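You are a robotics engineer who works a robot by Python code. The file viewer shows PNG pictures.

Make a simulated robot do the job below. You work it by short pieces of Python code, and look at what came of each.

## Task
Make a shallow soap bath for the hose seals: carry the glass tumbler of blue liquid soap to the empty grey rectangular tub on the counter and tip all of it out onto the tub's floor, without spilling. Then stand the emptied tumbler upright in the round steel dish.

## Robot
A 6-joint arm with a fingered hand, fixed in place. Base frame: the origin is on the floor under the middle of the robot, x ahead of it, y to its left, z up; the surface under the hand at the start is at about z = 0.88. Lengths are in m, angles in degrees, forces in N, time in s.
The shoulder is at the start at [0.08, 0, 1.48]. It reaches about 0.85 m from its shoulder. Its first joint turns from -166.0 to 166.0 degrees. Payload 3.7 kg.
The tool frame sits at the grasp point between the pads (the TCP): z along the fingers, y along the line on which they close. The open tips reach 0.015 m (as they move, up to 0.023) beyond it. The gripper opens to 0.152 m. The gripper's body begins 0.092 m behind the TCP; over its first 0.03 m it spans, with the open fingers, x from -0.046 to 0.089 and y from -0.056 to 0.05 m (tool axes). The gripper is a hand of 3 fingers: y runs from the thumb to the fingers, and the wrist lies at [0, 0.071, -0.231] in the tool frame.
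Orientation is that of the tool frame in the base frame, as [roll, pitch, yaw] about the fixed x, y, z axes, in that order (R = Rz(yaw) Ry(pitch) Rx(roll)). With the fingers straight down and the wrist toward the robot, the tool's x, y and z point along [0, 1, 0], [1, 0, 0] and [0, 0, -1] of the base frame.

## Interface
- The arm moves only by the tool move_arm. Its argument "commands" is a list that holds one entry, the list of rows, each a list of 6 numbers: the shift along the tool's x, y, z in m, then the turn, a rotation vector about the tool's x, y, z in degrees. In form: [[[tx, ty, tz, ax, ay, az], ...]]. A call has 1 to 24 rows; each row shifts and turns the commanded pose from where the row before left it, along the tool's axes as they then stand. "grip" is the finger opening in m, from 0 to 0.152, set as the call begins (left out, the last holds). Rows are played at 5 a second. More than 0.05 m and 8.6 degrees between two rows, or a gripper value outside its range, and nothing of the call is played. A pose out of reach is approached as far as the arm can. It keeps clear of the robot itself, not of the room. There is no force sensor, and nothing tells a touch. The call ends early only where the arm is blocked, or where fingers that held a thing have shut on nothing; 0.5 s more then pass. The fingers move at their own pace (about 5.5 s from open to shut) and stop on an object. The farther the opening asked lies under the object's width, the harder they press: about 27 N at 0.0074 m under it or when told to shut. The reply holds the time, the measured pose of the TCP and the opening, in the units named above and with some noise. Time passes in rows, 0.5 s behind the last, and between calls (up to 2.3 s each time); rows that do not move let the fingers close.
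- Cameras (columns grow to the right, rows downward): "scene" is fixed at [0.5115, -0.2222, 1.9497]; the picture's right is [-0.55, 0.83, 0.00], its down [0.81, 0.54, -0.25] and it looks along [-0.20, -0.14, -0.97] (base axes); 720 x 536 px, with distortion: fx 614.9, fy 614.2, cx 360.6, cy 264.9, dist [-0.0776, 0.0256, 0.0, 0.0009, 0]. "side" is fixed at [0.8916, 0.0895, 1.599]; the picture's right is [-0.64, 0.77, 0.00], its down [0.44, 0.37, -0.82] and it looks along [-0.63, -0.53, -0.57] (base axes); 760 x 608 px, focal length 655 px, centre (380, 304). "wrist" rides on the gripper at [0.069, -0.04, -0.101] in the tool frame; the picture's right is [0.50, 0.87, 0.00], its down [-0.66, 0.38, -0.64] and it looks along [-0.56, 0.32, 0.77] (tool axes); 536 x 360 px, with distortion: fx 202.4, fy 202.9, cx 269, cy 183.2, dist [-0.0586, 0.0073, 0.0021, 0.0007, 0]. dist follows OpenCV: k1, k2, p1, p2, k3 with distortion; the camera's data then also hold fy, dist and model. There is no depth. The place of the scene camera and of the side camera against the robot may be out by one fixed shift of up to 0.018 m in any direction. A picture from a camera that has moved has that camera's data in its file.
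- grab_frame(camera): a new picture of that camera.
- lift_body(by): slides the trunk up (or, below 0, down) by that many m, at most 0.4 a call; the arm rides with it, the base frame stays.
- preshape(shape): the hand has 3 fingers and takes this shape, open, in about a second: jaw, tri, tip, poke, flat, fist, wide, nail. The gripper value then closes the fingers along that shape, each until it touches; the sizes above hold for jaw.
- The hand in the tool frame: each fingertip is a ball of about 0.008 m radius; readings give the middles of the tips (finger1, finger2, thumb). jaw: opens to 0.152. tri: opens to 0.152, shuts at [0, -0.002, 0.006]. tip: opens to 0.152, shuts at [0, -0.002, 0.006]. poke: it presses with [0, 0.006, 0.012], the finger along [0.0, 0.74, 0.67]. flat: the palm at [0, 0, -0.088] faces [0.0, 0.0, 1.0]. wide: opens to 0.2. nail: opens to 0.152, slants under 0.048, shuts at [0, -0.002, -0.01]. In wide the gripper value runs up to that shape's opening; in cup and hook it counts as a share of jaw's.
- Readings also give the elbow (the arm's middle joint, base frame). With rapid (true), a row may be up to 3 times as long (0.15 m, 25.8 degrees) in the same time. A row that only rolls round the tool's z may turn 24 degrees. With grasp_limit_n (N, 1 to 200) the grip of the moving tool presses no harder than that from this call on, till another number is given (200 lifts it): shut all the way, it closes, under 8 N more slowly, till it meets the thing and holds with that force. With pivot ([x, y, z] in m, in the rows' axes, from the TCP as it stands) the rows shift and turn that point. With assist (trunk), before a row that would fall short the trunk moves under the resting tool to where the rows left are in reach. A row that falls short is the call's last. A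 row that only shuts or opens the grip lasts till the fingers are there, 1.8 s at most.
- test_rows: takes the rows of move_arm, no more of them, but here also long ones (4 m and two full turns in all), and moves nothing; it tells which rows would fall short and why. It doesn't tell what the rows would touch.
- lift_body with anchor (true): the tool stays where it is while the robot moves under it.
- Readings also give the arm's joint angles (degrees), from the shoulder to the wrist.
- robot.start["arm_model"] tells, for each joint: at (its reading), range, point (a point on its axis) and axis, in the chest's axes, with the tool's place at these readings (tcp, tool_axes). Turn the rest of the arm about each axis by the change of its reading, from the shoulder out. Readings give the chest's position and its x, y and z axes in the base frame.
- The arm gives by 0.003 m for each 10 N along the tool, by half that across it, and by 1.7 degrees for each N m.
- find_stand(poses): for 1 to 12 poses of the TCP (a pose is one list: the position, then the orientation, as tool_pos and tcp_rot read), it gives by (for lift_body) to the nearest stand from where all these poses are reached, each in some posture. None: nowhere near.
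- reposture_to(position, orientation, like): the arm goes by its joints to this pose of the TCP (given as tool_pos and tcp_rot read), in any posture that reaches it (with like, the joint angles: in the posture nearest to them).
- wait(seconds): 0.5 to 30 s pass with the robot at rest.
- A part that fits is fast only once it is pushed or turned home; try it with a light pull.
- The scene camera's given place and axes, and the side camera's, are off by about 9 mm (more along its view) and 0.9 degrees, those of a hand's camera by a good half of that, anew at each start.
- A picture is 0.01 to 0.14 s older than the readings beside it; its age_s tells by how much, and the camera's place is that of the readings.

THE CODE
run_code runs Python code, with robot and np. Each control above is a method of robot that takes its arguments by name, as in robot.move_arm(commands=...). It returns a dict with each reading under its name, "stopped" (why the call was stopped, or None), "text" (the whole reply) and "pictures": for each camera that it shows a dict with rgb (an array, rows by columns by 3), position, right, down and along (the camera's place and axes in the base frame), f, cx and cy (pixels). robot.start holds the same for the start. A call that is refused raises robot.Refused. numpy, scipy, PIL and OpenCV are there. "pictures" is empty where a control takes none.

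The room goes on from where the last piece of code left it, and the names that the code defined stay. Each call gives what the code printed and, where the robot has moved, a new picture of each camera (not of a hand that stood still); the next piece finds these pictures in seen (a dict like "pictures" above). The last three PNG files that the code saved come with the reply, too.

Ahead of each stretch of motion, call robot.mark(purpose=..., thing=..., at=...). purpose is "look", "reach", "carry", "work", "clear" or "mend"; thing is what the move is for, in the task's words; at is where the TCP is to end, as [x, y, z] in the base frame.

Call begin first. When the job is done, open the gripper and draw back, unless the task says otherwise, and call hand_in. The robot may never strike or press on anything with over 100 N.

Request:
begin()

```text
The code runs in /workdir/runs/start0.
t: 0.0
tool_pos: [0.2646, -0.5361, 1.1723]
tcp_rot: [180.0, 0.2, 90.1]
finger_gap: 0.1521
shape: jaw
fingertips: [[0.0728, 0.0416, 0.0063], [-0.0729, 0.0425, 0.0068], [0.0003, -0.0846, 0.0056]]
joint angles: [64.5, 68.0, 0.0, 33.9, -39.9, -115.2, -77.8]
elbow: [0.223, -0.2976, 1.3824]
trunk travel left (down, up): [-0.84, 0.0]
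chest position: [-0.0012, 0.0001, 1.4793]
chest axes: [[1.0, 0.0, 0.0], [0.0, 1.0, 0.0002], [0.0, -0.0002, 1.0]]
at 0 s; pictures: scene, wrist, side
```

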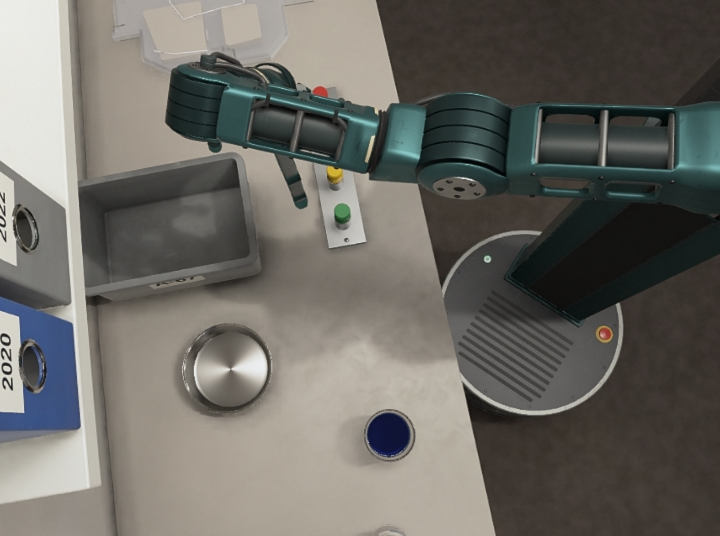

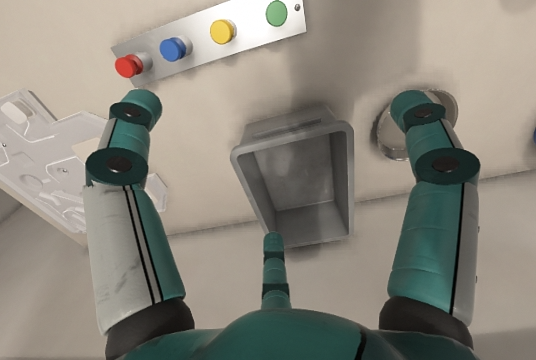

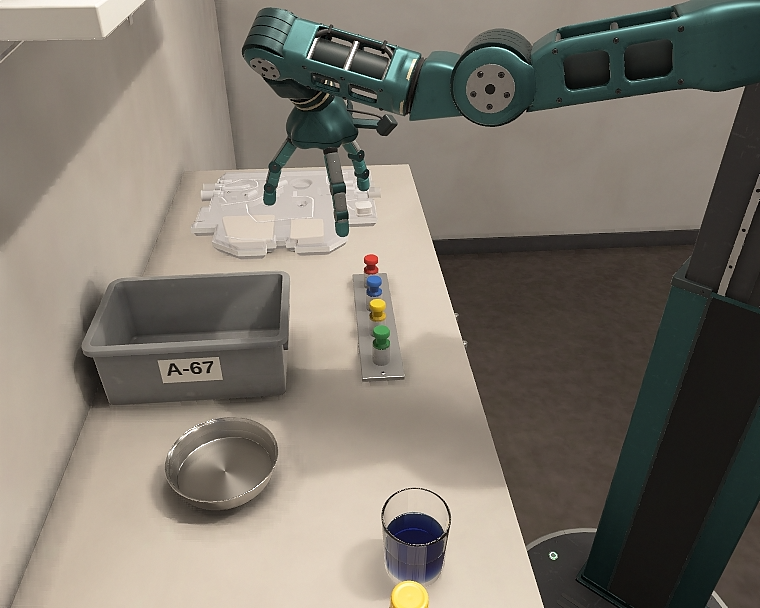

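```python
import json
s=robot.start
for k,v in s.items():
    if k=='pictures':
        for c,p in v.items():
            print(c,{a:(b if a!='rgb' else b.shape) for a,b in p.items()})
    else: print(k,v)
from PIL import Image
for c,p in s['pictures'].items():
    im=Image.fromarray(p['rgb']); im.resize((im.width*2,im.height*2),Image.LANCZOS).save(f'{c}0.png')
```

```text
stopped None
text t: 0.0
tool_pos: [0.2646, -0.5361, 1.1723]
tcp_rot: [180.0, 0.2, 90.1]
finger_gap: 0.1521
shape: jaw
fingertips: [[0.0728, 0.0416, 0.0063], [-0.0729, 0.0425, 0.0068], [0.0003, -0.0846, 0.0056]]
joint angles: [64.5, 68.0, 0.0, 33.9, -39.9, -115.2, -77.8]
elbow: [0.223, -0.2976, 1.3824]
trunk travel left (down, up): [-0.84, 0.0]
chest position: [-0.0012, 0.0001, 1.4793]
chest axes: [[1.0, 0.0, 0.0], [0.0, 1.0, 0.0002], [0.0, -0.0002, 1.0]]
t 0.0
tool_pos [0.2646, -0.5361, 1.1723]
tcp_rot [180.0, 0.2, 90.1]
finger_gap 0.1521
shape jaw
fingertips [[0.0728, 0.0416, 0.0063], [-0.0729, 0.0425, 0.0068], [0.0003, -0.0846, 0.0056]]
joint angles [64.5, 68.0, 0.0, 33.9, -39.9, -115.2, -77.8]
elbow [0.223, -0.2976, 1.3824]
trunk travel left (down, up) [-0.84, 0.0]
chest position [-0.0012, 0.0001, 1.4793]
chest axes [[1.0, 0.0, 0.0], [0.0, 1.0, 0.0002], [0.0, -0.0002, 1.0]]
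scene {'position': array([ 0.5115, -0.2222,  1.9497]), 'right': array([-0.554 ,  0.8325,  0.    ]), 'down': array([ 0.807 ,  0.5371, -0.2454]), 'along': array([-0.2043, -0.136 , -0.9694]), 'f': 614.9, 'cx': 360.6, 'cy': 264.9, 'fy': 614.2, 'dist': array([-0.0776,  0.0256,  0.    ,  0.0009,  0.    ]), 'model': 'radial', 'age_s': 0.027, 'rgb': (536, 720, 3)}
wrist {'position': array([ 0.2245, -0.4658,  1.2725]), 'right': array([ 8.652e-01,  5.015e-01, -8.000e-04]), 'down': array([ 0.3834, -0.6603,  0.6457]), 'along': array([ 0.3233, -0.559 , -0.7636]), 'f': 202.4, 'cx': 269.0, 'cy': 183.2, 'fy': 202.9, 'dist': array([-0.0586,  0.0073,  0.0021,  0.0007,  0.    ]), 'model': 'radial', 'age_s': 0.032, 'rgb': (360, 536, 3)}
side {'position': array([0.8916, 0.0895, 1.599 ]), 'right': array([-0.6434,  0.7656,  0.    ]), 'down': array([ 0.4359,  0.3663, -0.8221]), 'along': array([-0.6294, -0.5289, -0.5693]), 'f': 654.6, 'cx': 380.0, 'cy': 304.0, 'age_s': 0.044, 'rgb': (608, 760, 3)}
arm_model {'at': [64.52, 67.97, 0.0, 33.86, -39.94, -115.17, -77.81], 'range': [[-164.0, 164.0], [-66.0, 124.0], [0.0, 0.0], [2.0, 147.0], [-164.0, 164.0], [-115.0, 55.0], [-172.0, 172.0]], 'point': [[0.08, 0.0003, 0.0983], [0.08, 0.0003, 0.0001], [0.1208, -0.0854, -0.0383], [0.2218, -0.2972, -0.0954], [0.2601, -0.3777, -0.1125], [0.3351, -0.5349, -0.076], [0.2901, -0.5351, -0.1297]], 'axis': [[0.0, -0.0002, -1.0], [-0.9027, -0.4303, 0.0001], [0.0, 0.0, 0.0], [-0.9027, -0.4303, 0.0001], [0.4211, -0.8835, 0.2052], [-0.7487, -0.211, 0.6284], [-0.6424, -0.0028, -0.7664]], 'slides': [False, False, False, False, False, False, False], 'tcp': [0.2645, -0.5355, -0.3066], 'tool_axes': [[-0.0017, 1.0, -0.0023], [1.0, 0.0017, 0.0005], [0.0005, -0.0023, -1.0]]}
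at 0 s; pictures: scene0.png, wrist0.png, side0.png
```

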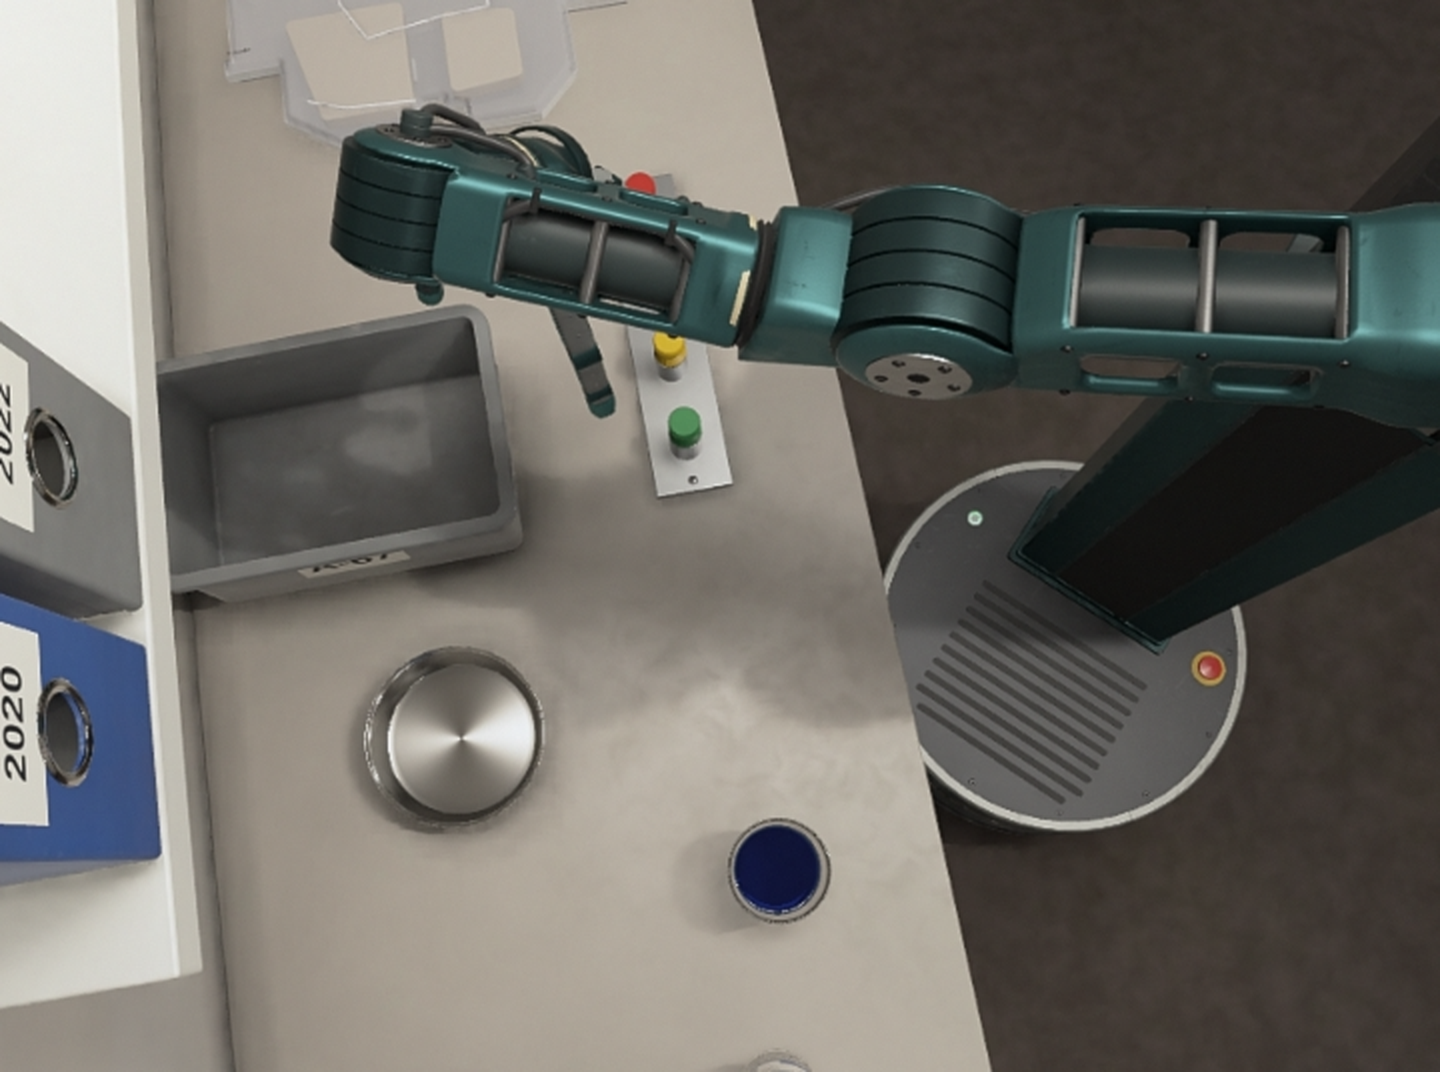

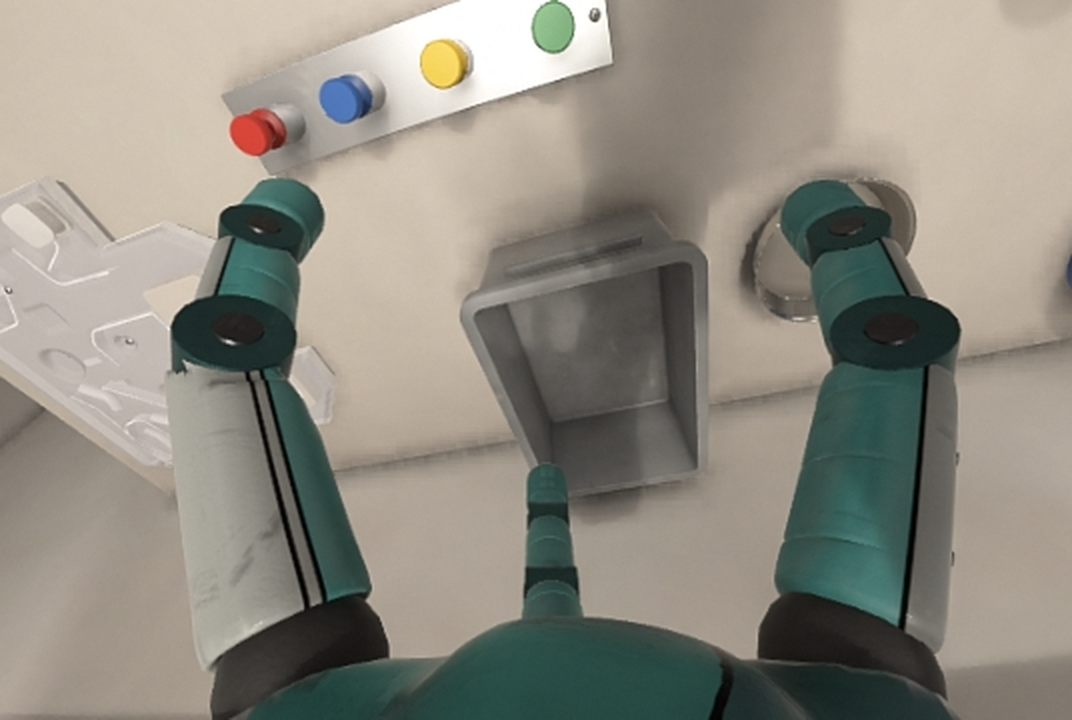

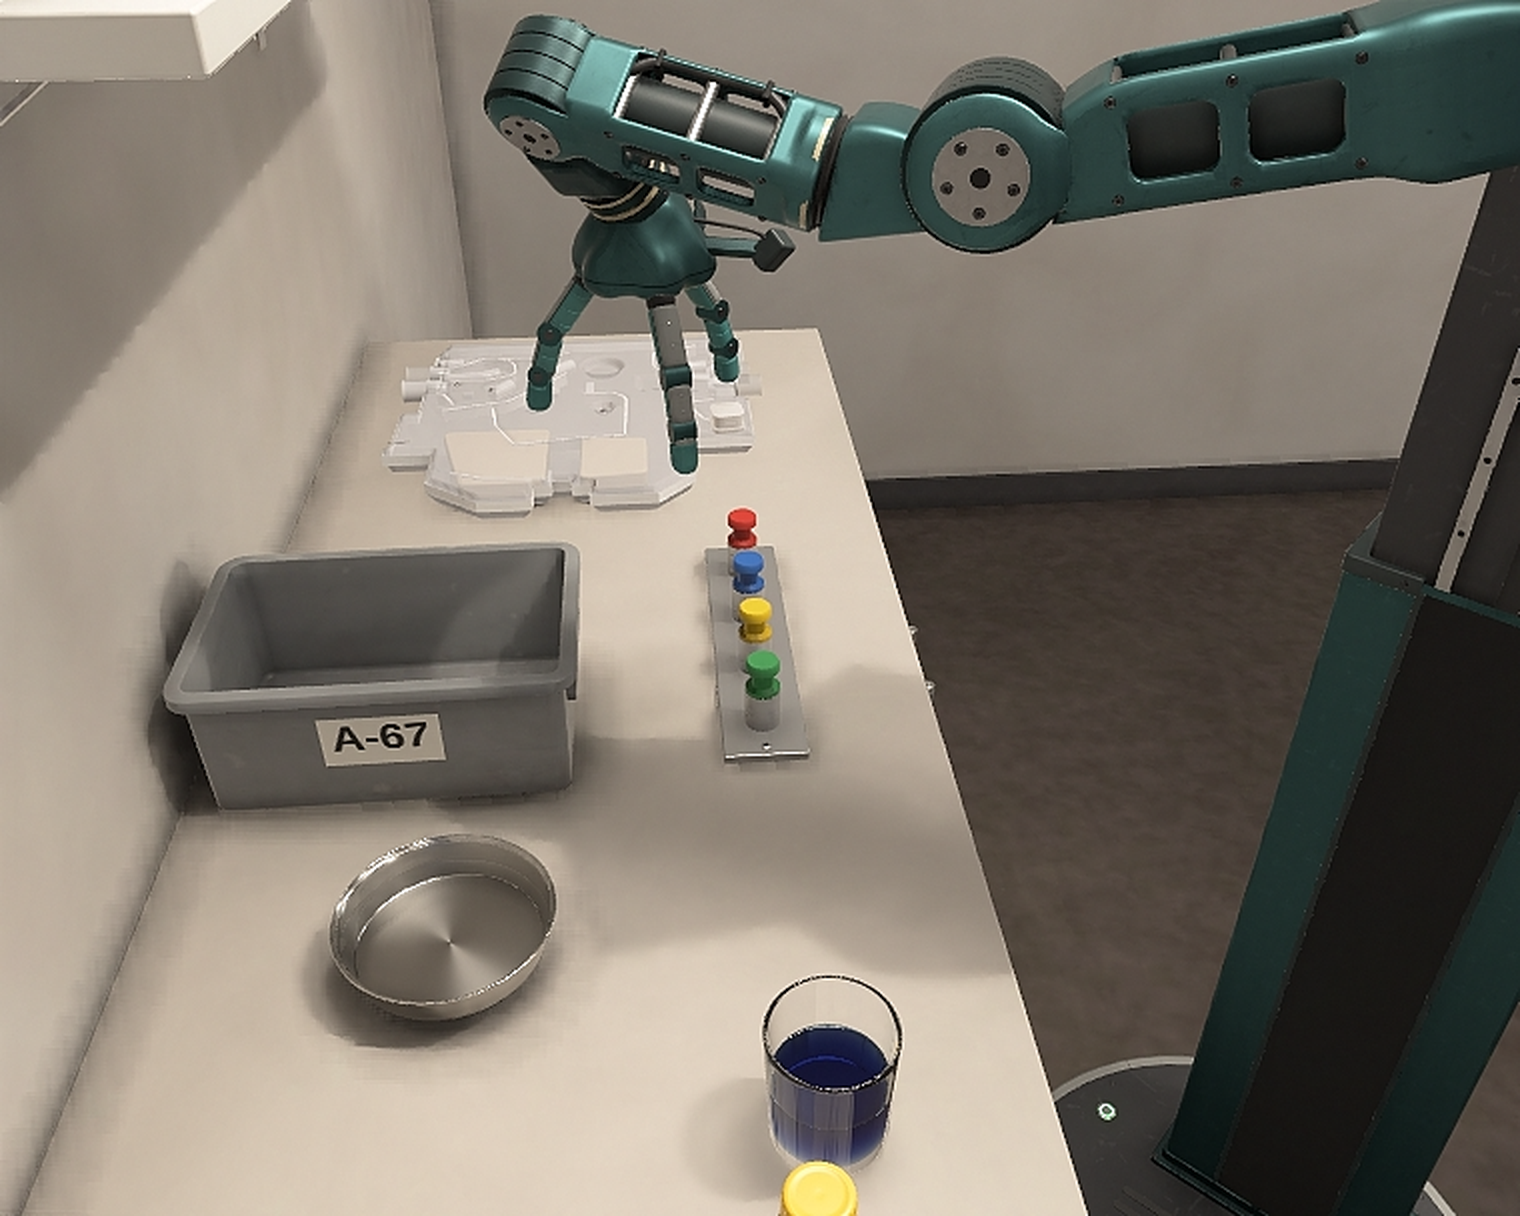

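```python
import cv2
from scipy.spatial.transform import Rotation as Rot
from scipy.optimize import least_squares
P0=s['pictures']
def Kd(p):
    K=np.array([[p['f'],0,p['cx']],[0,p.get('fy',p['f']),p['cy']],[0,0,1.]])
    return K,np.array(p.get('dist',np.zeros(5)),float)
def Rc(p): return np.array([p['right'],p['down'],p['along']],float)
def ray(p,uv):
    K,d=Kd(p)
    x=cv2.undistortPoints(np.array([[uv]],float),K,d)[0,0]
    v=Rc(p).T@np.array([x[0],x[1],1]); return np.array(p['position'],float),v/np.linalg.norm(v)
def proj(p,X):
    K,d=Kd(p); X=np.atleast_2d(np.array(X,float))
    Xc=(X-p['position'])@Rc(p).T
    return cv2.projectPoints(Xc,np.zeros(3),np.zeros(3),K,d)[0][:,0]
def onz(p,uv,z):
    o,v=ray(p,uv); return o+v*(z-o[2])/v[2]
def tri(*obs):
    A=np.zeros((3,3));b=np.zeros(3)
    rs=[ray(p,uv) for p,uv in obs]
    for o,v in rs:
        M=np.eye(3)-np.outer(v,v);A+=M;b+=M@o
    X=np.linalg.solve(A,b)
    return X.round(4),[round(float(np.linalg.norm(np.cross(X-o,v))),4) for o,v in rs]
def crop(p,box,name,k=6,grid=10):
    from PIL import ImageDraw
    rgb=p['rgb'] if isinstance(p,dict) else p
    x0,y0,x1,y1=box
    im=Image.fromarray(rgb).crop(box).resize(((x1-x0)*k,(y1-y0)*k),Image.BICUBIC)
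    d=ImageDraw.Draw(im)
    if grid:
        for x in range((x0//grid+1)*grid,x1,grid):
            d.line([((x-x0+.5)*k,0),((x-x0+.5)*k,8)],fill='red'); 
            if x%(2*grid)==0:d.text(((x-x0+.5)*k-8,9),str(x),fill='red')
        for y in range((y0//grid+1)*grid,y1,grid):
            d.line([(0,(y-y0+.5)*k),(8,(y-y0+.5)*k)],fill='red'); 
            if y%(2*grid)==0:d.text((10,(y-y0+.5)*k-5),str(y),fill='red')
    im.save(name); return im
crop(P0['side'],(350,470,480,608),'a.png',8)
crop(P0['scene'],(330,390,450,536),'b.png',8)
crop(P0['side'],(240,150,420,400),'c.png',5)
```

```text
at 0 s; pictures: a.png, b.png, c.png
```

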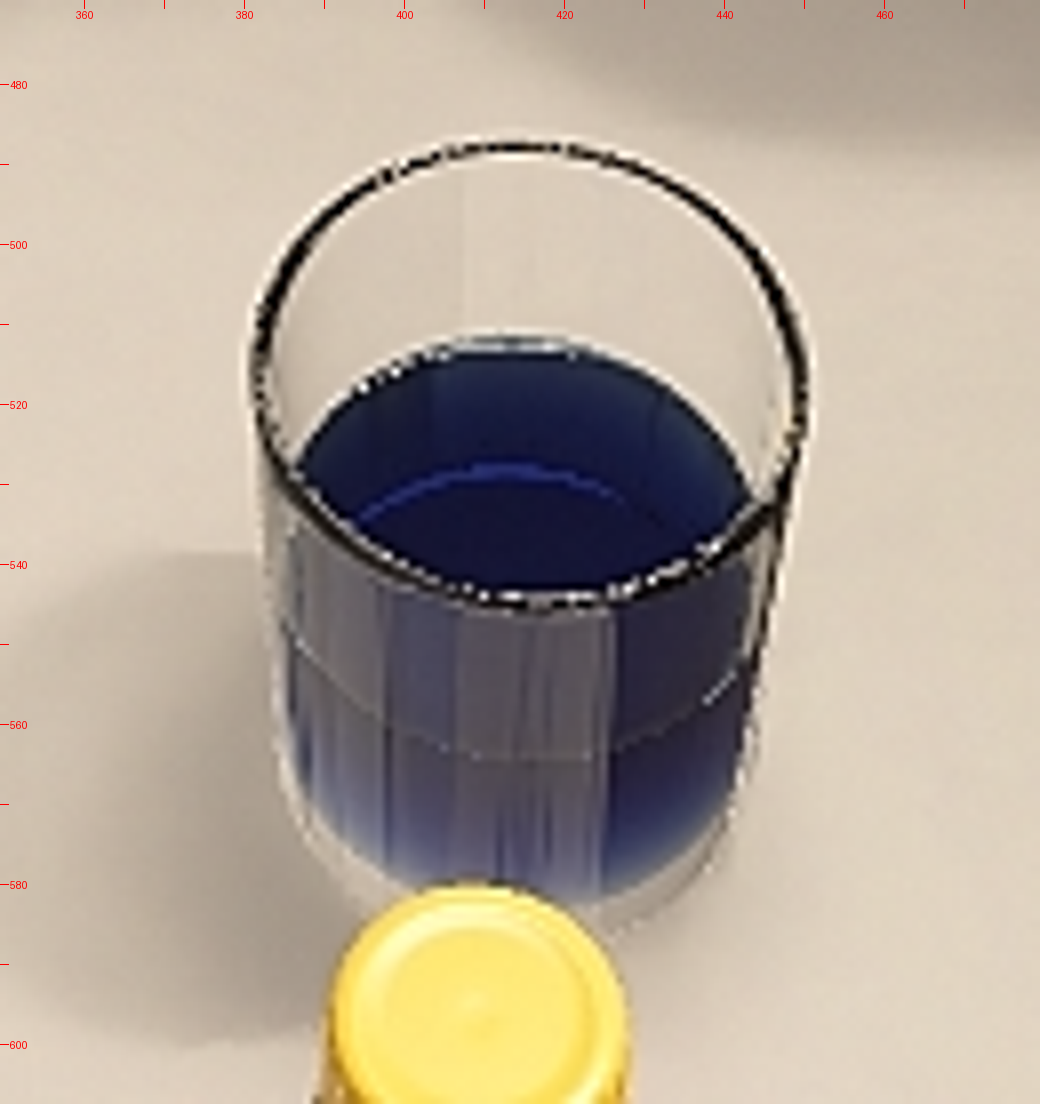

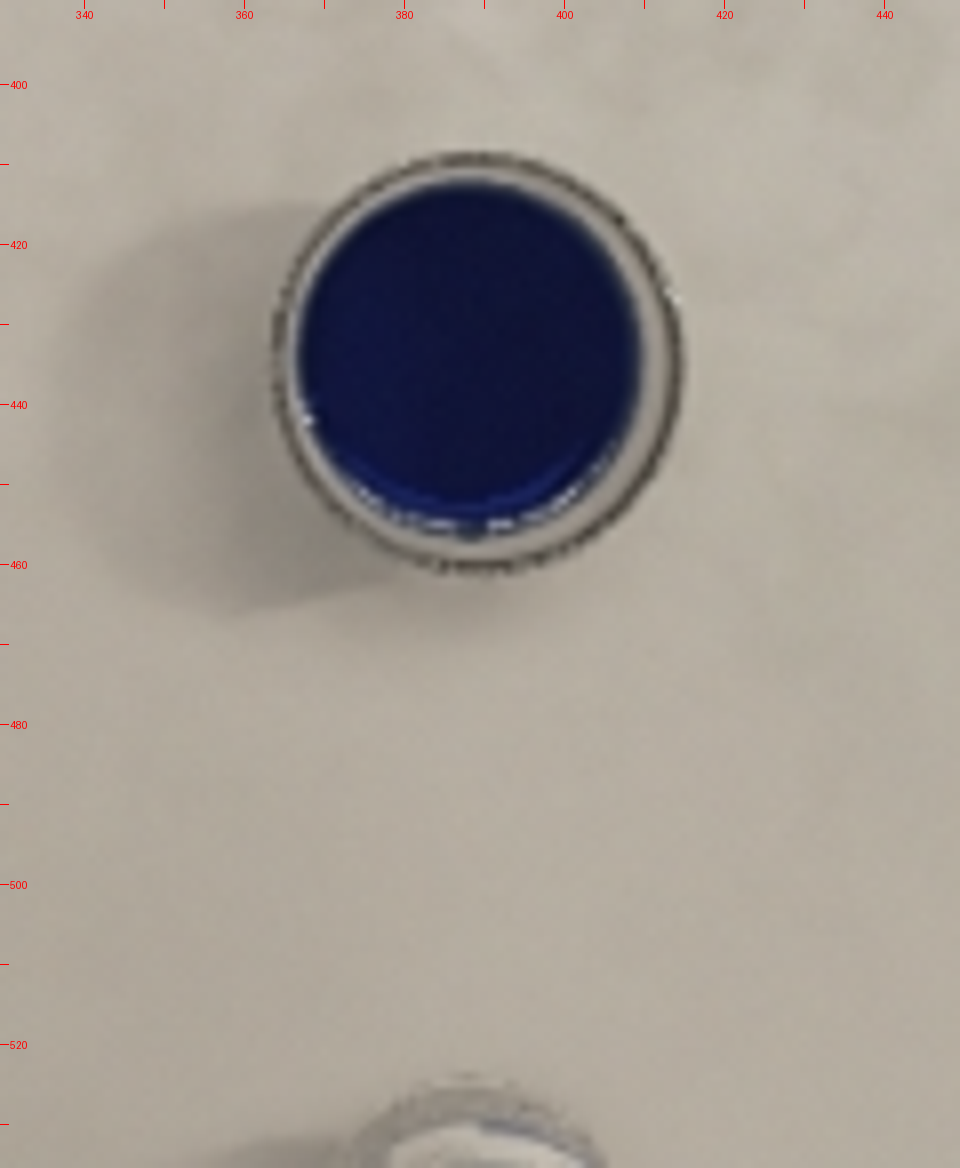

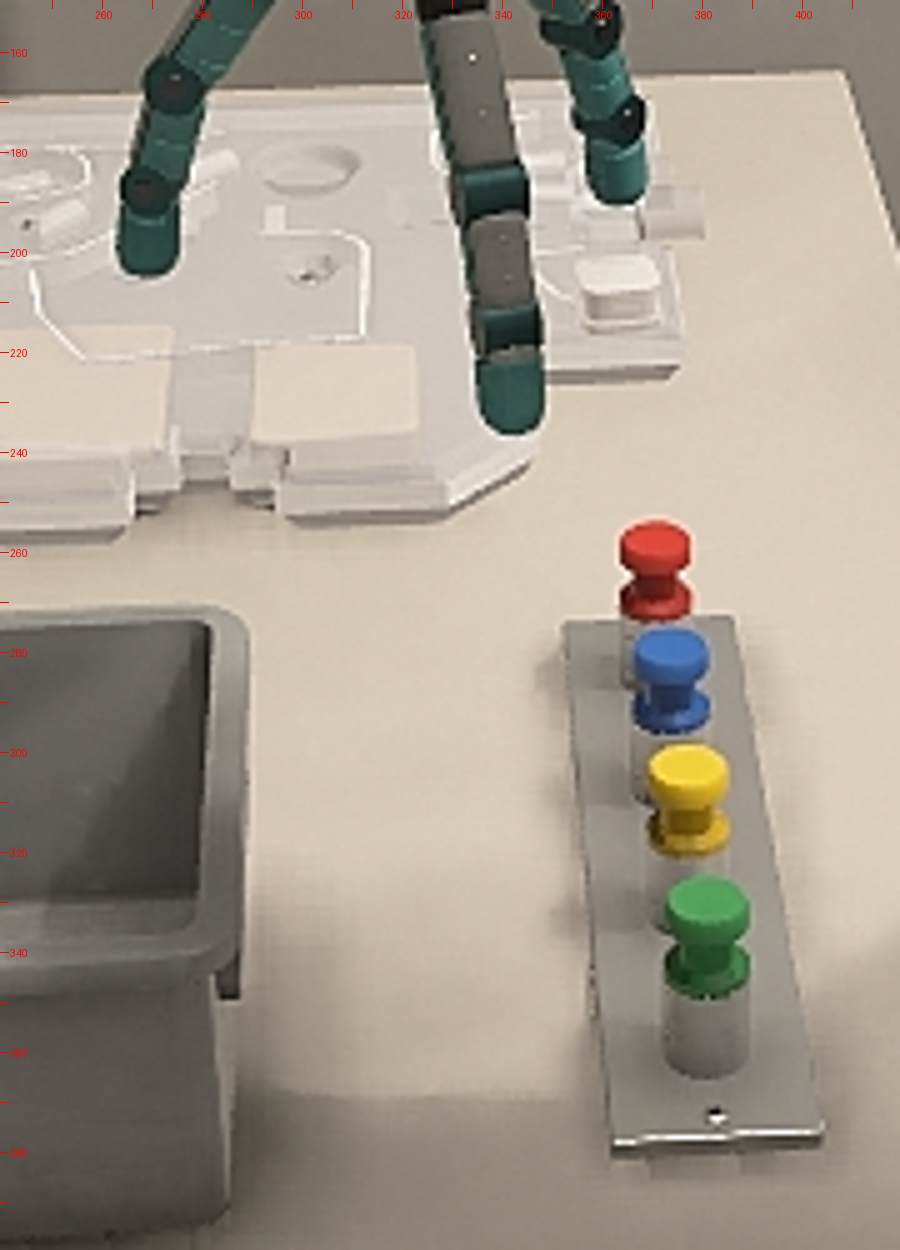

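```python
S,W,D=P0['scene'],P0['wrist'],P0['side']
def Rt(r): return Rot.from_euler('xyz',r['tcp_rot'],degrees=True).as_matrix()
def tips(r): return np.array(r['tool_pos'])+np.array(r['fingertips'])@Rt(r).T
T=tips(s);print(T)
for c in (S,D,W): print(proj(c,T).round(1))
print('green',tri((S,(342,211.5)),(D,(381,330))),tri((S,(342,211.5)),(W,(276,13))),tri((D,(381,330)),(W,(276,13))))
print('yellow',tri((S,(334.5,173.5)),(D,(377,303))),tri((S,(334.5,173.5)),(W,(221,31.5))),tri((D,(377,303)),(W,(221,31.5))))
print('screw',tri((S,(346,239.5)),(D,(382.5,372.5))),tri((S,(346,239.5)),(W,(297,7))),tri((D,(382.5,372.5)),(W,(297,7))))
print('dish c',tri((S,(230.5,369)),(D,(224.5,471))))
print('rim',tri((S,(389.2,434.8)),(D,(415.6,516))))
crop(S,(60,130,380,320),'a.png',4)
crop(W,(200,0,380,260),'b.png',5)
crop(D,(70,255,310,530),'c.png',5)
```

```text
[[ 0.30607292 -0.46324994  1.16574592]
 [ 0.30722721 -0.608949    1.16575451]
 [ 0.17999964 -0.5359672   1.16669899]]
[[296.8 189.4]
 [211.6 136.4]
 [306.2  93.8]]
[[346.5 230.8]
 [274.4 201.3]
 [366.6 186.5]]
[[401.4 110.9]
 [268.9 244.8]
 [133.1 111.2]]
green (array([ 0.2493, -0.4409,  0.9719]), [0.0056, 0.0056]) (array([ 0.228 , -0.4533,  0.9022]), [0.0019, 0.0019]) (array([ 0.2309, -0.4589,  0.9526]), [0.0036, 0.0036])
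yellow (array([ 0.2018, -0.4888,  0.9777]), [0.006, 0.006]) (array([ 0.1607, -0.5187,  0.8576]), [0.0027, 0.0027]) (array([ 0.1796, -0.5107,  0.9562]), [0.0038, 0.0038])
screw (array([ 0.2716, -0.4192,  0.9099]), [0.0054, 0.0054]) (array([ 0.2543, -0.4278,  0.847 ]), [0.0014, 0.0014]) (array([ 0.2546, -0.4355,  0.8898]), [0.0038, 0.0038])
dish c (array([ 0.5668, -0.4523,  0.9115]), [0.0037, 0.0037])
rim (array([ 0.5084, -0.1764,  0.9905]), [0.0033, 0.0033])
at 0 s; pictures: a.png, b.png, c.png
```

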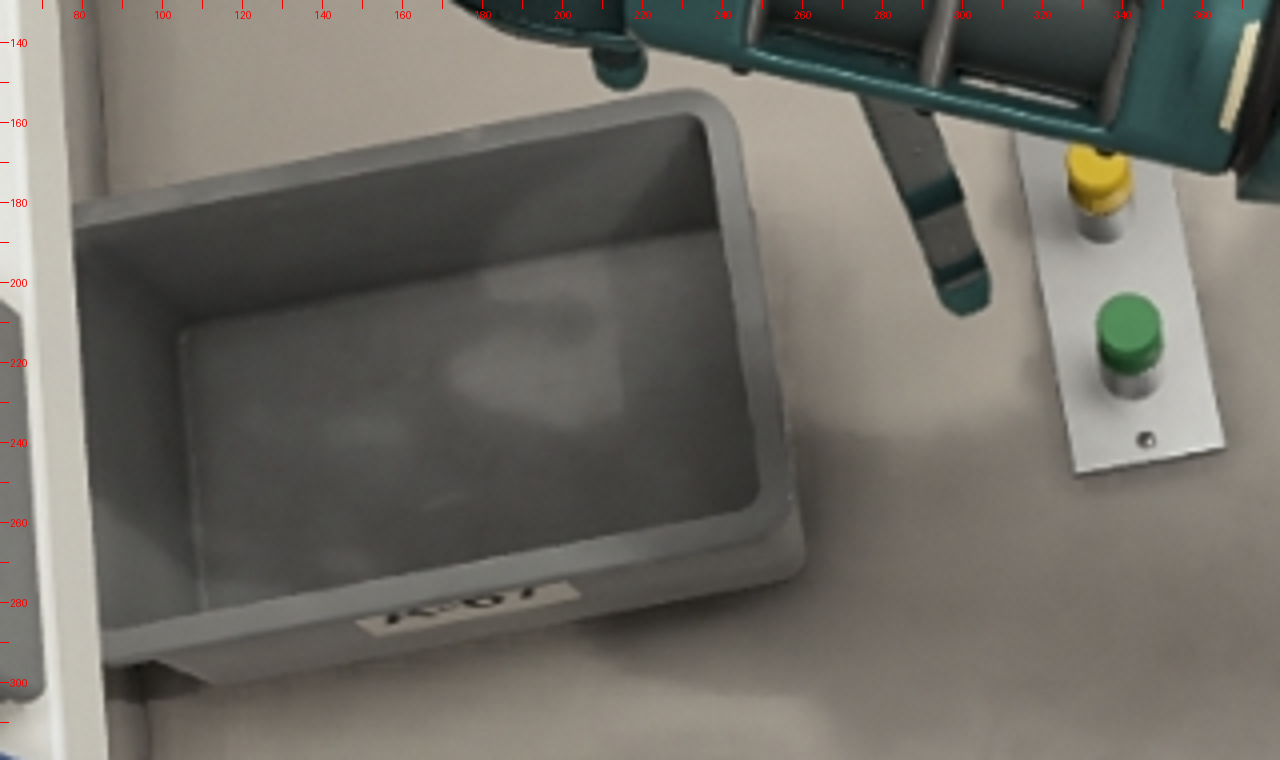

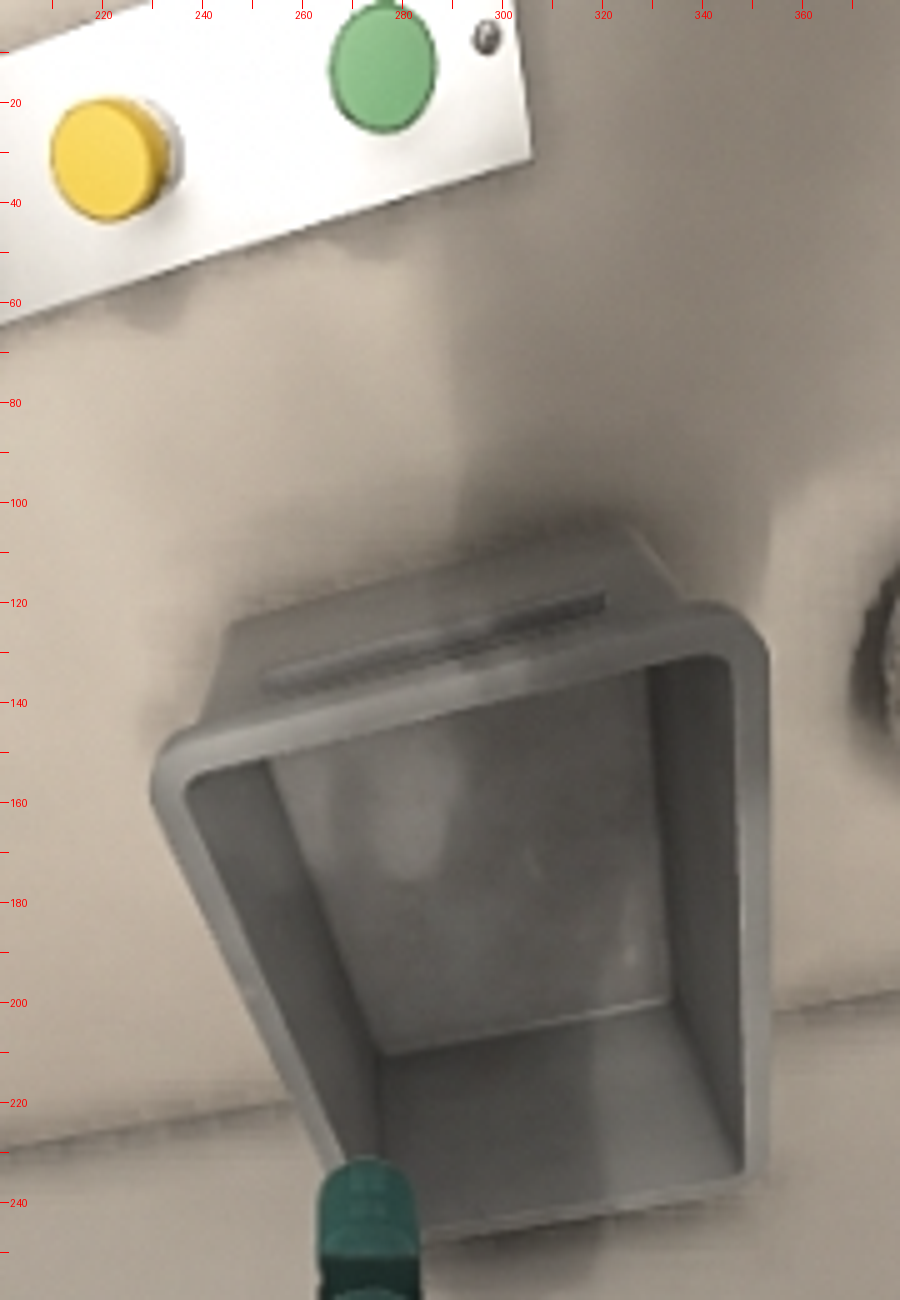

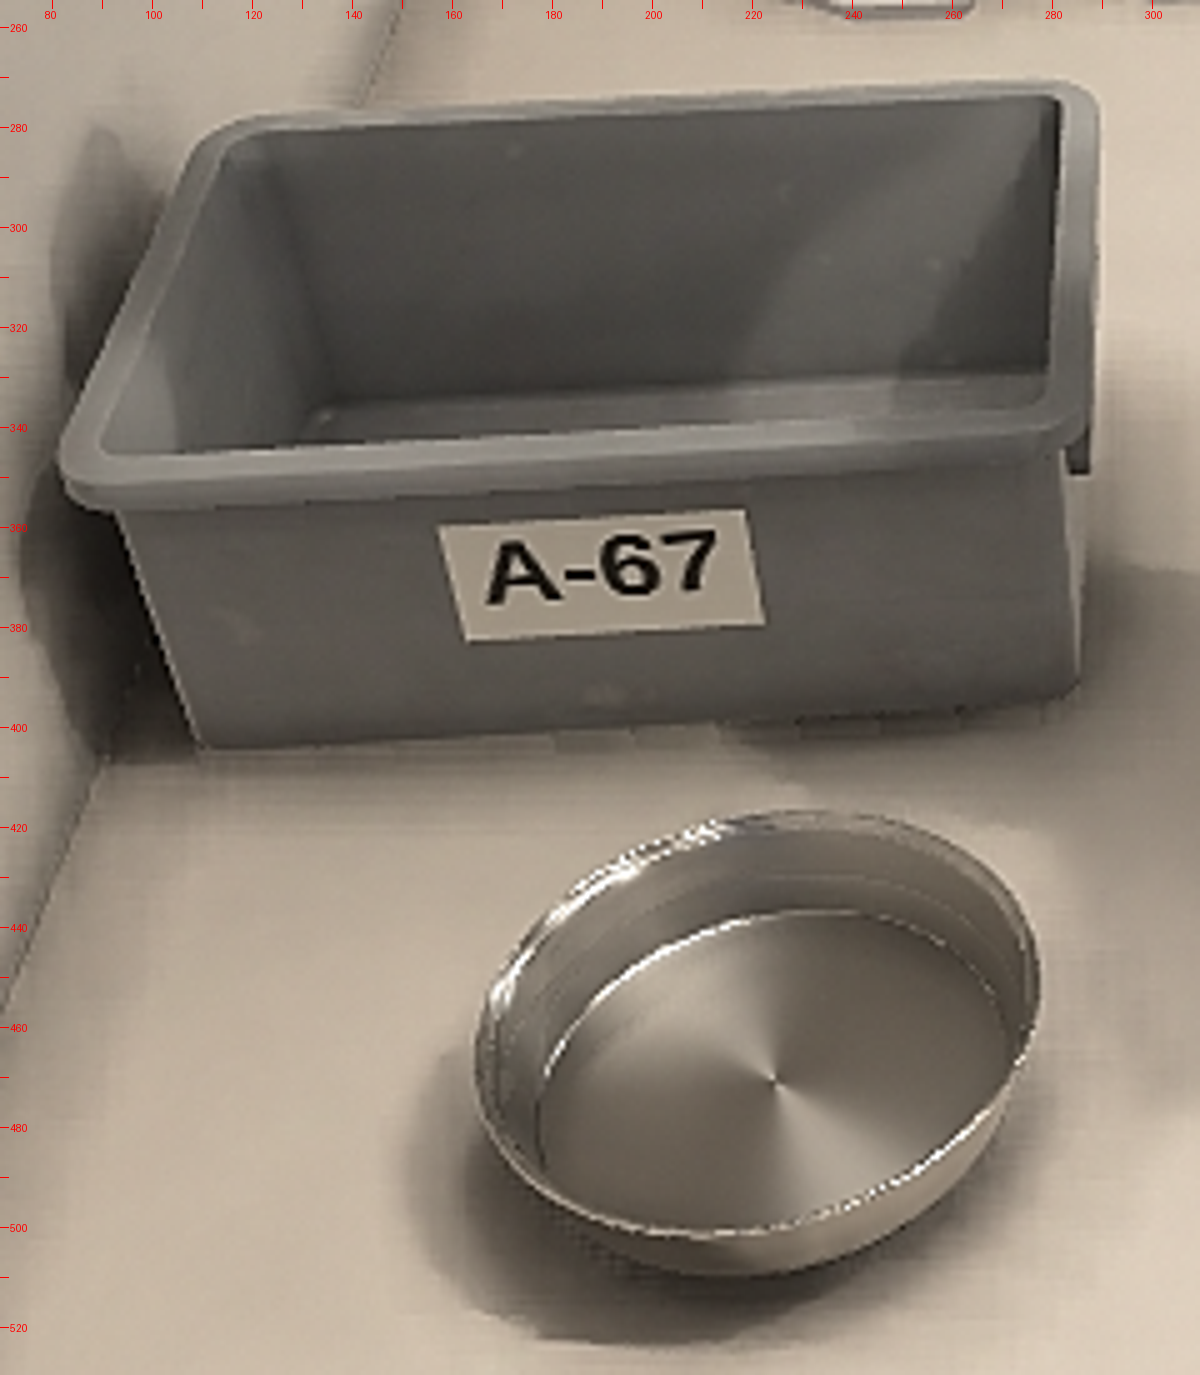

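```python
crop(S,(410,160,640,430),'a.png',5)
crop(D,(230,0,550,150),'b.png',4)
crop(W,(60,20,480,200),'c.png',3)
```

```text
at 0 s; pictures: a.png, b.png, c.png
```

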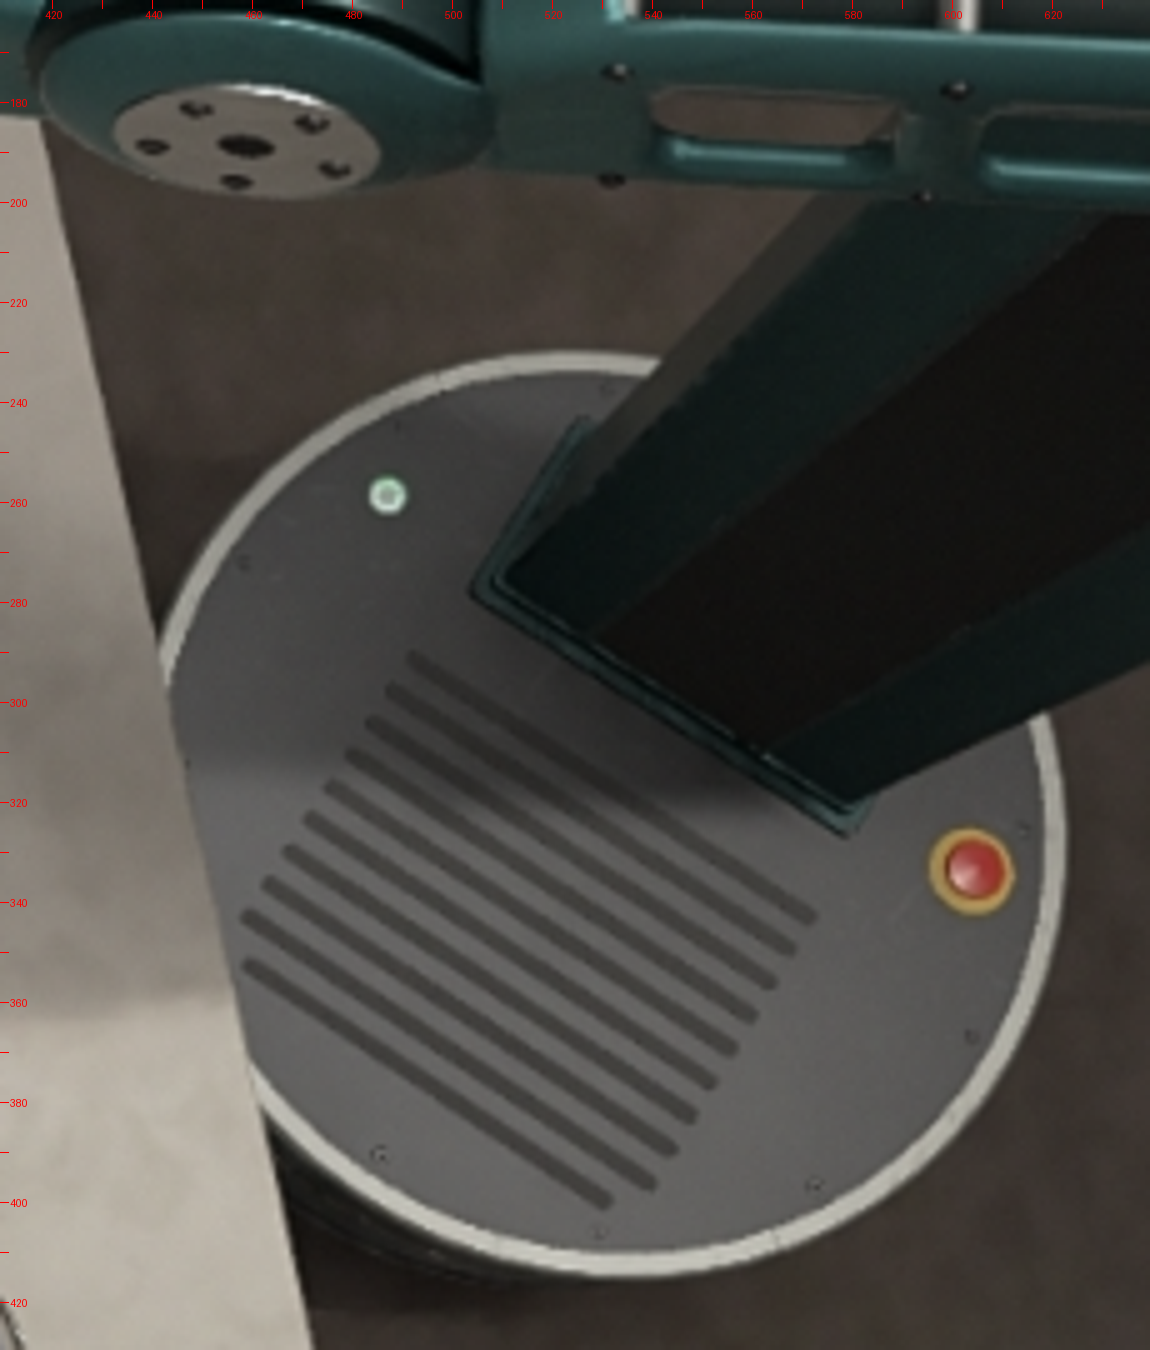

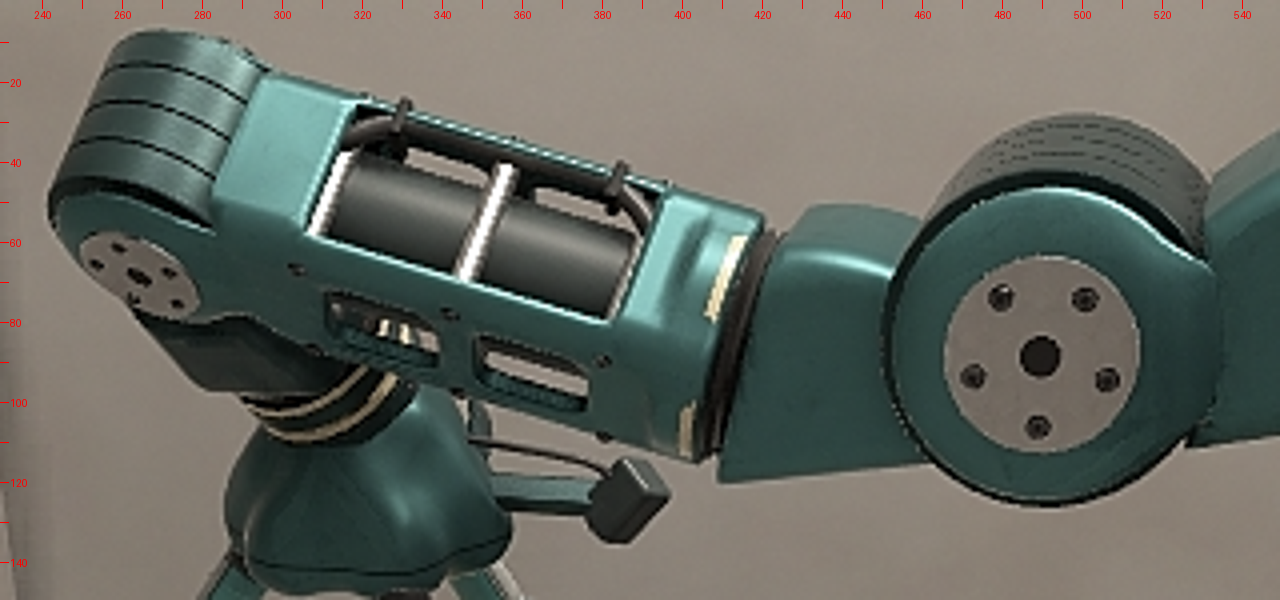

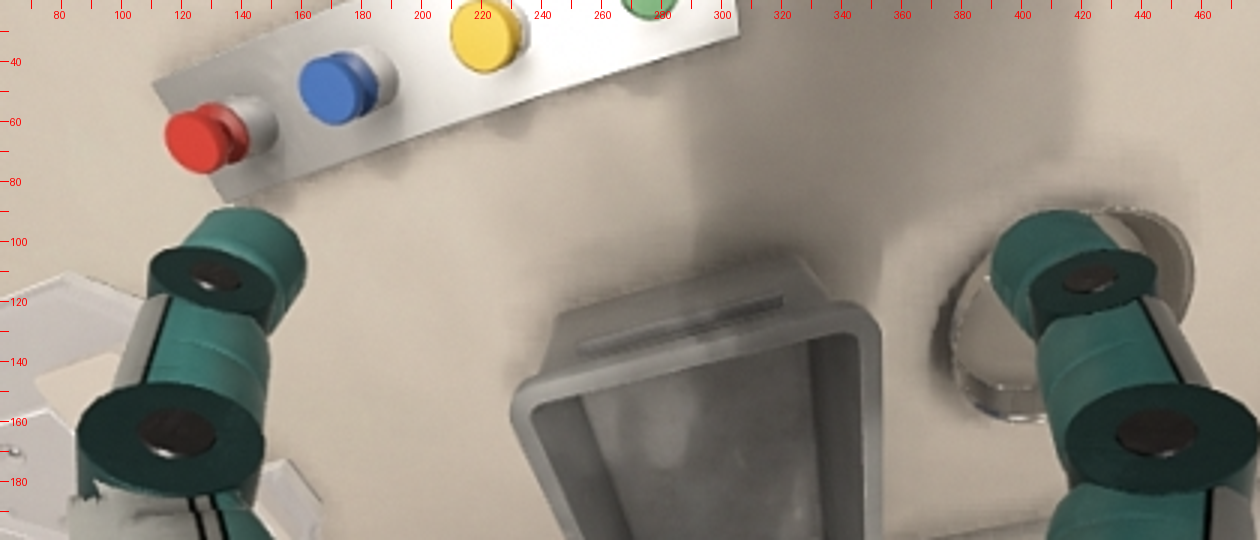

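```python
AM=s['arm_model']
q0=np.array(AM['at']);PT=np.array(AM['point']);AX=np.array(AM['axis']);RG=np.array(AM['range'])
AX=np.array([a/np.linalg.norm(a) if np.linalg.norm(a)>0 else a for a in AX])
TCP0=np.array(AM['tcp']);R0=Rot.from_matrix(np.array(AM['tool_axes']).T).as_matrix()
def rod(a,t):
    K=np.array([[0,-a[2],a[1]],[a[2],0,-a[0]],[-a[1],a[0],0]]);return np.eye(3)+np.sin(t)*K+(1-np.cos(t))*K@K
def fk(q,cz=1.4793,full=False):
    R=np.eye(3);t=np.array([0,0,cz]);pts=[];axs=[]
    for i in range(7):
        pts.append(R@PT[i]+t);axs.append(R@AX[i])
        if i==2: continue
        Ri=rod(AX[i],np.radians(q[i]-q0[i]))
        t=t+R@(PT[i]-Ri@PT[i]);R=R@Ri
    if full: return R@TCP0+t,R@R0,np.array(pts),np.array(axs)
    return R@TCP0+t,R@R0
def adj(p,e):
    # e: shift in camera axes(3), rotvec in camera axes(3)
    R=Rc(p).T; q=dict(p); q['position']=np.array(p['position'])+R@e[:3]
    R2=R@Rot.from_rotvec(e[3:]).as_matrix(); q['right'],q['down'],q['along']=R2.T; return q
views={'S':(S,0),'D':(D,1),'W':(W,2)}
free={
'green':{'S':(341.7,210.3),'D':(381,330.2),'W':(276,13)},
'yellow':{'S':(334,170.7),'D':(377,303),'W':(219.7,31.3)},
'blue':{'D':(373.7,279.5),'W':(170,49.5)},
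'red':{'D':(370.6,257.8),'W':(124.7,67),'S':(320,92.5)},
'screw':{'S':(346,239.3),'D':(382.5,372.7),'W':(296.7,7)},
'pl1':{'S':(328.3,247.5),'D':(361.7,377.5),'W':(305.7,31.5)},
'pl2':{'S':(365.5,241),'D':(404,375.5)},
'pl3':{'D':(386.3,272.8),'W':(110.5,47.7)},
'pl4':{'D':(352,273.7),'W':(135,87.5)},
'dish':{'S':(230.5,369),'D':(224.5,471)},
'lab1':{'S':(153,288.5),'D':(163,383)},
'lab2':{'S':(204.3,278),'D':(222.5,379.3)},
'led':{'S':(487,258.6),'D':(553,555.3)},
'tubA':{'S':(235.5,156.7),'D':(281.5,273.5),'W':(235,156)},
'tubB':{'S':(250,255.7),'D':(279,337.3),'W':(346,128.5)},
'tubC':{'D':(88,346.5),'W':(348.5,234)},
'tubF':{'S':(104.5,211.5),'W':(275.5,211),'D':(134,335)},
'sc1':{'S':(533,173.7),'D':(555,51)},
'sc2':{'S':(601,177.3),'D':(615.5,40)},
'sc3':{'S':(531.7,195.3),'D':(553,96.5)},
}
known=[(T[0],{'S':(300.2,201.7),'D':(341.7,229.7),'W':(408.5,108)}),(T[1],{'S':(214.3,145.3),'D':(269,198.5),'W':(272.7,240.5)}),(T[2],{'D':(363,184.3),'W':(142,107.5)})]
_,_,pts,axs=fk(s['joint angles'],full=True)
online=[(pts[3],axs[3],{'S':(458.7,188.7),'D':(489.5,88.5)}),(pts[5],axs[5],{'D':(264.3,68.5)})]
ring=[(524,229.7),(497,233.8),(470,247),(450,268),(622.7,328),(615,364),(600,387),(566,410),(535,414.8),(508,411),(480,398),(462,381)]
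def BA(verbose=True):
    names=list(free)
    X0=[tri(*[(views[v][0],uv) for v,uv in free[n].items()])[0] for n in names]
    x0=np.r_[np.zeros(21),0.24,0.3,np.ravel(X0),[-0.04]*len(online)]
    def res(x):
        E=x[:18].reshape(3,6);sh=x[18:21];X=x[23:23+3*len(names)].reshape(-1,3);L=x[23+3*len(names):]
        C={v:adj(p,E[i]) for v,(p,i) in views.items()}
        r=[]
        for i,p in enumerate((S,D)):
            r+=list((E[i,:3]-Rc(p)@sh)/[.005,.005,.009]);r+=list(E[i,3:]/np.radians(.55))
        r+=list(E[2,:3]/.0035);r+=list(E[2,3:]/np.radians(.35));r+=list(sh/.008)
        for n,Xi in zip(names,X):
            for v,uv in free[n].items(): r+=list((proj(C[v],Xi)[0]-uv)/(1.2 if 'tub' in n else .6))
        for Xi,o in known:
            for v,uv in o.items(): r+=list((proj(C[v],Xi)[0]-uv)/(3 if v[0]=='W' else 1.))
        for (p,a,o),l in zip(online,L):
            for v,uv in o.items(): r+=list((proj(C[v],p+a*l)[0]-uv)/1.5)
        for uv in ring: r.append((np.linalg.norm(onz(C['S'],uv,x[22])[:2])-x[21])/.003)
        d=dict(zip(names,X))
        r+= [(d[a][2]-d[b][2])/.001 for a,b in [('pl1','pl2'),('pl1','pl3'),('pl1','pl4'),('tubA','tubB'),('tubA','tubC'),('green','yellow'),('green','blue'),('green','red')]]
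        r.append((d['led'][2]-x[22]-.005)/.01)
        return np.array(r)
    o=least_squares(res,x0,loss='soft_l1',x_scale=.01)
    x=o.x;E=x[:18].reshape(3,6);X=dict(zip(names,x[23:23+3*len(names)].reshape(-1,3)))
    if verbose:
        print('cost',o.cost,len(o.fun),np.abs(o.fun).max());print(np.c_[E[:,:3]*1000,np.degrees(E[:,3:])].round(2),x[18:23].round(4),x[23+3*len(names):].round(4))
        for n in names: print(n,X[n].round(4))
    return E,X,o
E,X,o=BA()
print(o.fun.round(1))
```

```text
cost 18.41734206682714 160 5.940596196230294
[[ -0.71 -12.53  10.21   0.31  -0.28  -0.5 ]
 [  3.99  -2.4    8.78  -0.23   0.13  -0.05]
 [ -3.85   2.13  -1.46  -0.18  -0.06   0.13]] [-0.0088 -0.0045 -0.0029  0.2643  0.2381] [-0.0465 -0.0361]
green [ 0.2263 -0.4591  0.9477]
yellow [ 0.1719 -0.5129  0.9478]
blue [ 0.1181 -0.5664  0.9478]
red [ 0.0626 -0.621   0.9476]
screw [ 0.2501 -0.4356  0.8847]
pl1 [ 0.2804 -0.4541  0.8837]
pl2 [ 0.2324 -0.4048  0.8838]
pl3 [ 0.006  -0.6297  0.8836]
pl4 [ 0.0541 -0.6789  0.8837]
dish [ 0.5525 -0.4674  0.8888]
lab1 [ 0.5168 -0.6537  0.9189]
lab2 [ 0.4518 -0.5916  0.9179]
led [-0.0829 -0.1912  0.2384]
tubA [ 0.2621 -0.6509  0.9958]
tubB [ 0.3858 -0.5247  0.9957]
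tubC [ 0.5817 -0.7196  0.9958]
tubF [ 0.4561 -0.8368  0.8849]
sc1 [ 0.2296 -0.2254  1.424 ]
sc2 [ 0.2054 -0.1736  1.4383]
sc3 [ 0.2278 -0.2162  1.3788]
[-0.4 -0.7  0.6  0.6 -0.5 -0.9  0.4  0.1 -0.1 -0.4  0.2 -0.1 -1.1  0.6
 -0.4 -0.5 -0.2  0.4 -1.1 -0.6 -0.4 -0.2  0.  -0.2 -0.3  0.1 -0.2  0.
 -1.7  0.4  0.5  0.5  0.2  0.3  0.2 -0.   0.2  0.5  0.  -0.4  0.1 -0.6
  0.6 -0.1  0.1 -0.  -0.  -0.1 -0.1 -0.6 -0.2  0.5  0.3  0.1 -0.   0.3
 -0.2 -0.3  0.2 -0.6 -0.5  0.1 -0.5  0.4  0.1  0.1  0.3 -0.4  0.1  0.3
  0.   0.6 -0.1 -0.5 -0.1  0.6 -0.1 -0.5 -0.   0.6  0.2 -0.4 -0.1 -0.7
  0.3  0.2  0.1 -0.3 -0.4  0.3  0.7 -0.2 -0.5 -0.2  0.1  0.3  0.3 -0.
  1.1 -0.3 -0.1  0.2  0.   0.3  0.1  0.7  0.  -0.9  0.1  0.3  0.  -0.3
  0.  -2.6 -0.   5.9 -0.1 -0.1 -1.1  0.1 -0.6 -0.7 -0.3  0.3  0.8  0.2
  0.6  0.2  0.3 -0.5  0.  -0.1  0.1  0.2  0.1  0.2 -0.3 -0.3 -0.1 -0.2
 -0.3  0.2  0.5  0.2  0.   0.   0.3 -0.2 -0.1  0.1 -0.7 -0.1  0.2  0.
  0.1  0.1 -0.1 -0.1  0.  -0.5]
at 0 s; pictures: none, as the robot has not moved
```

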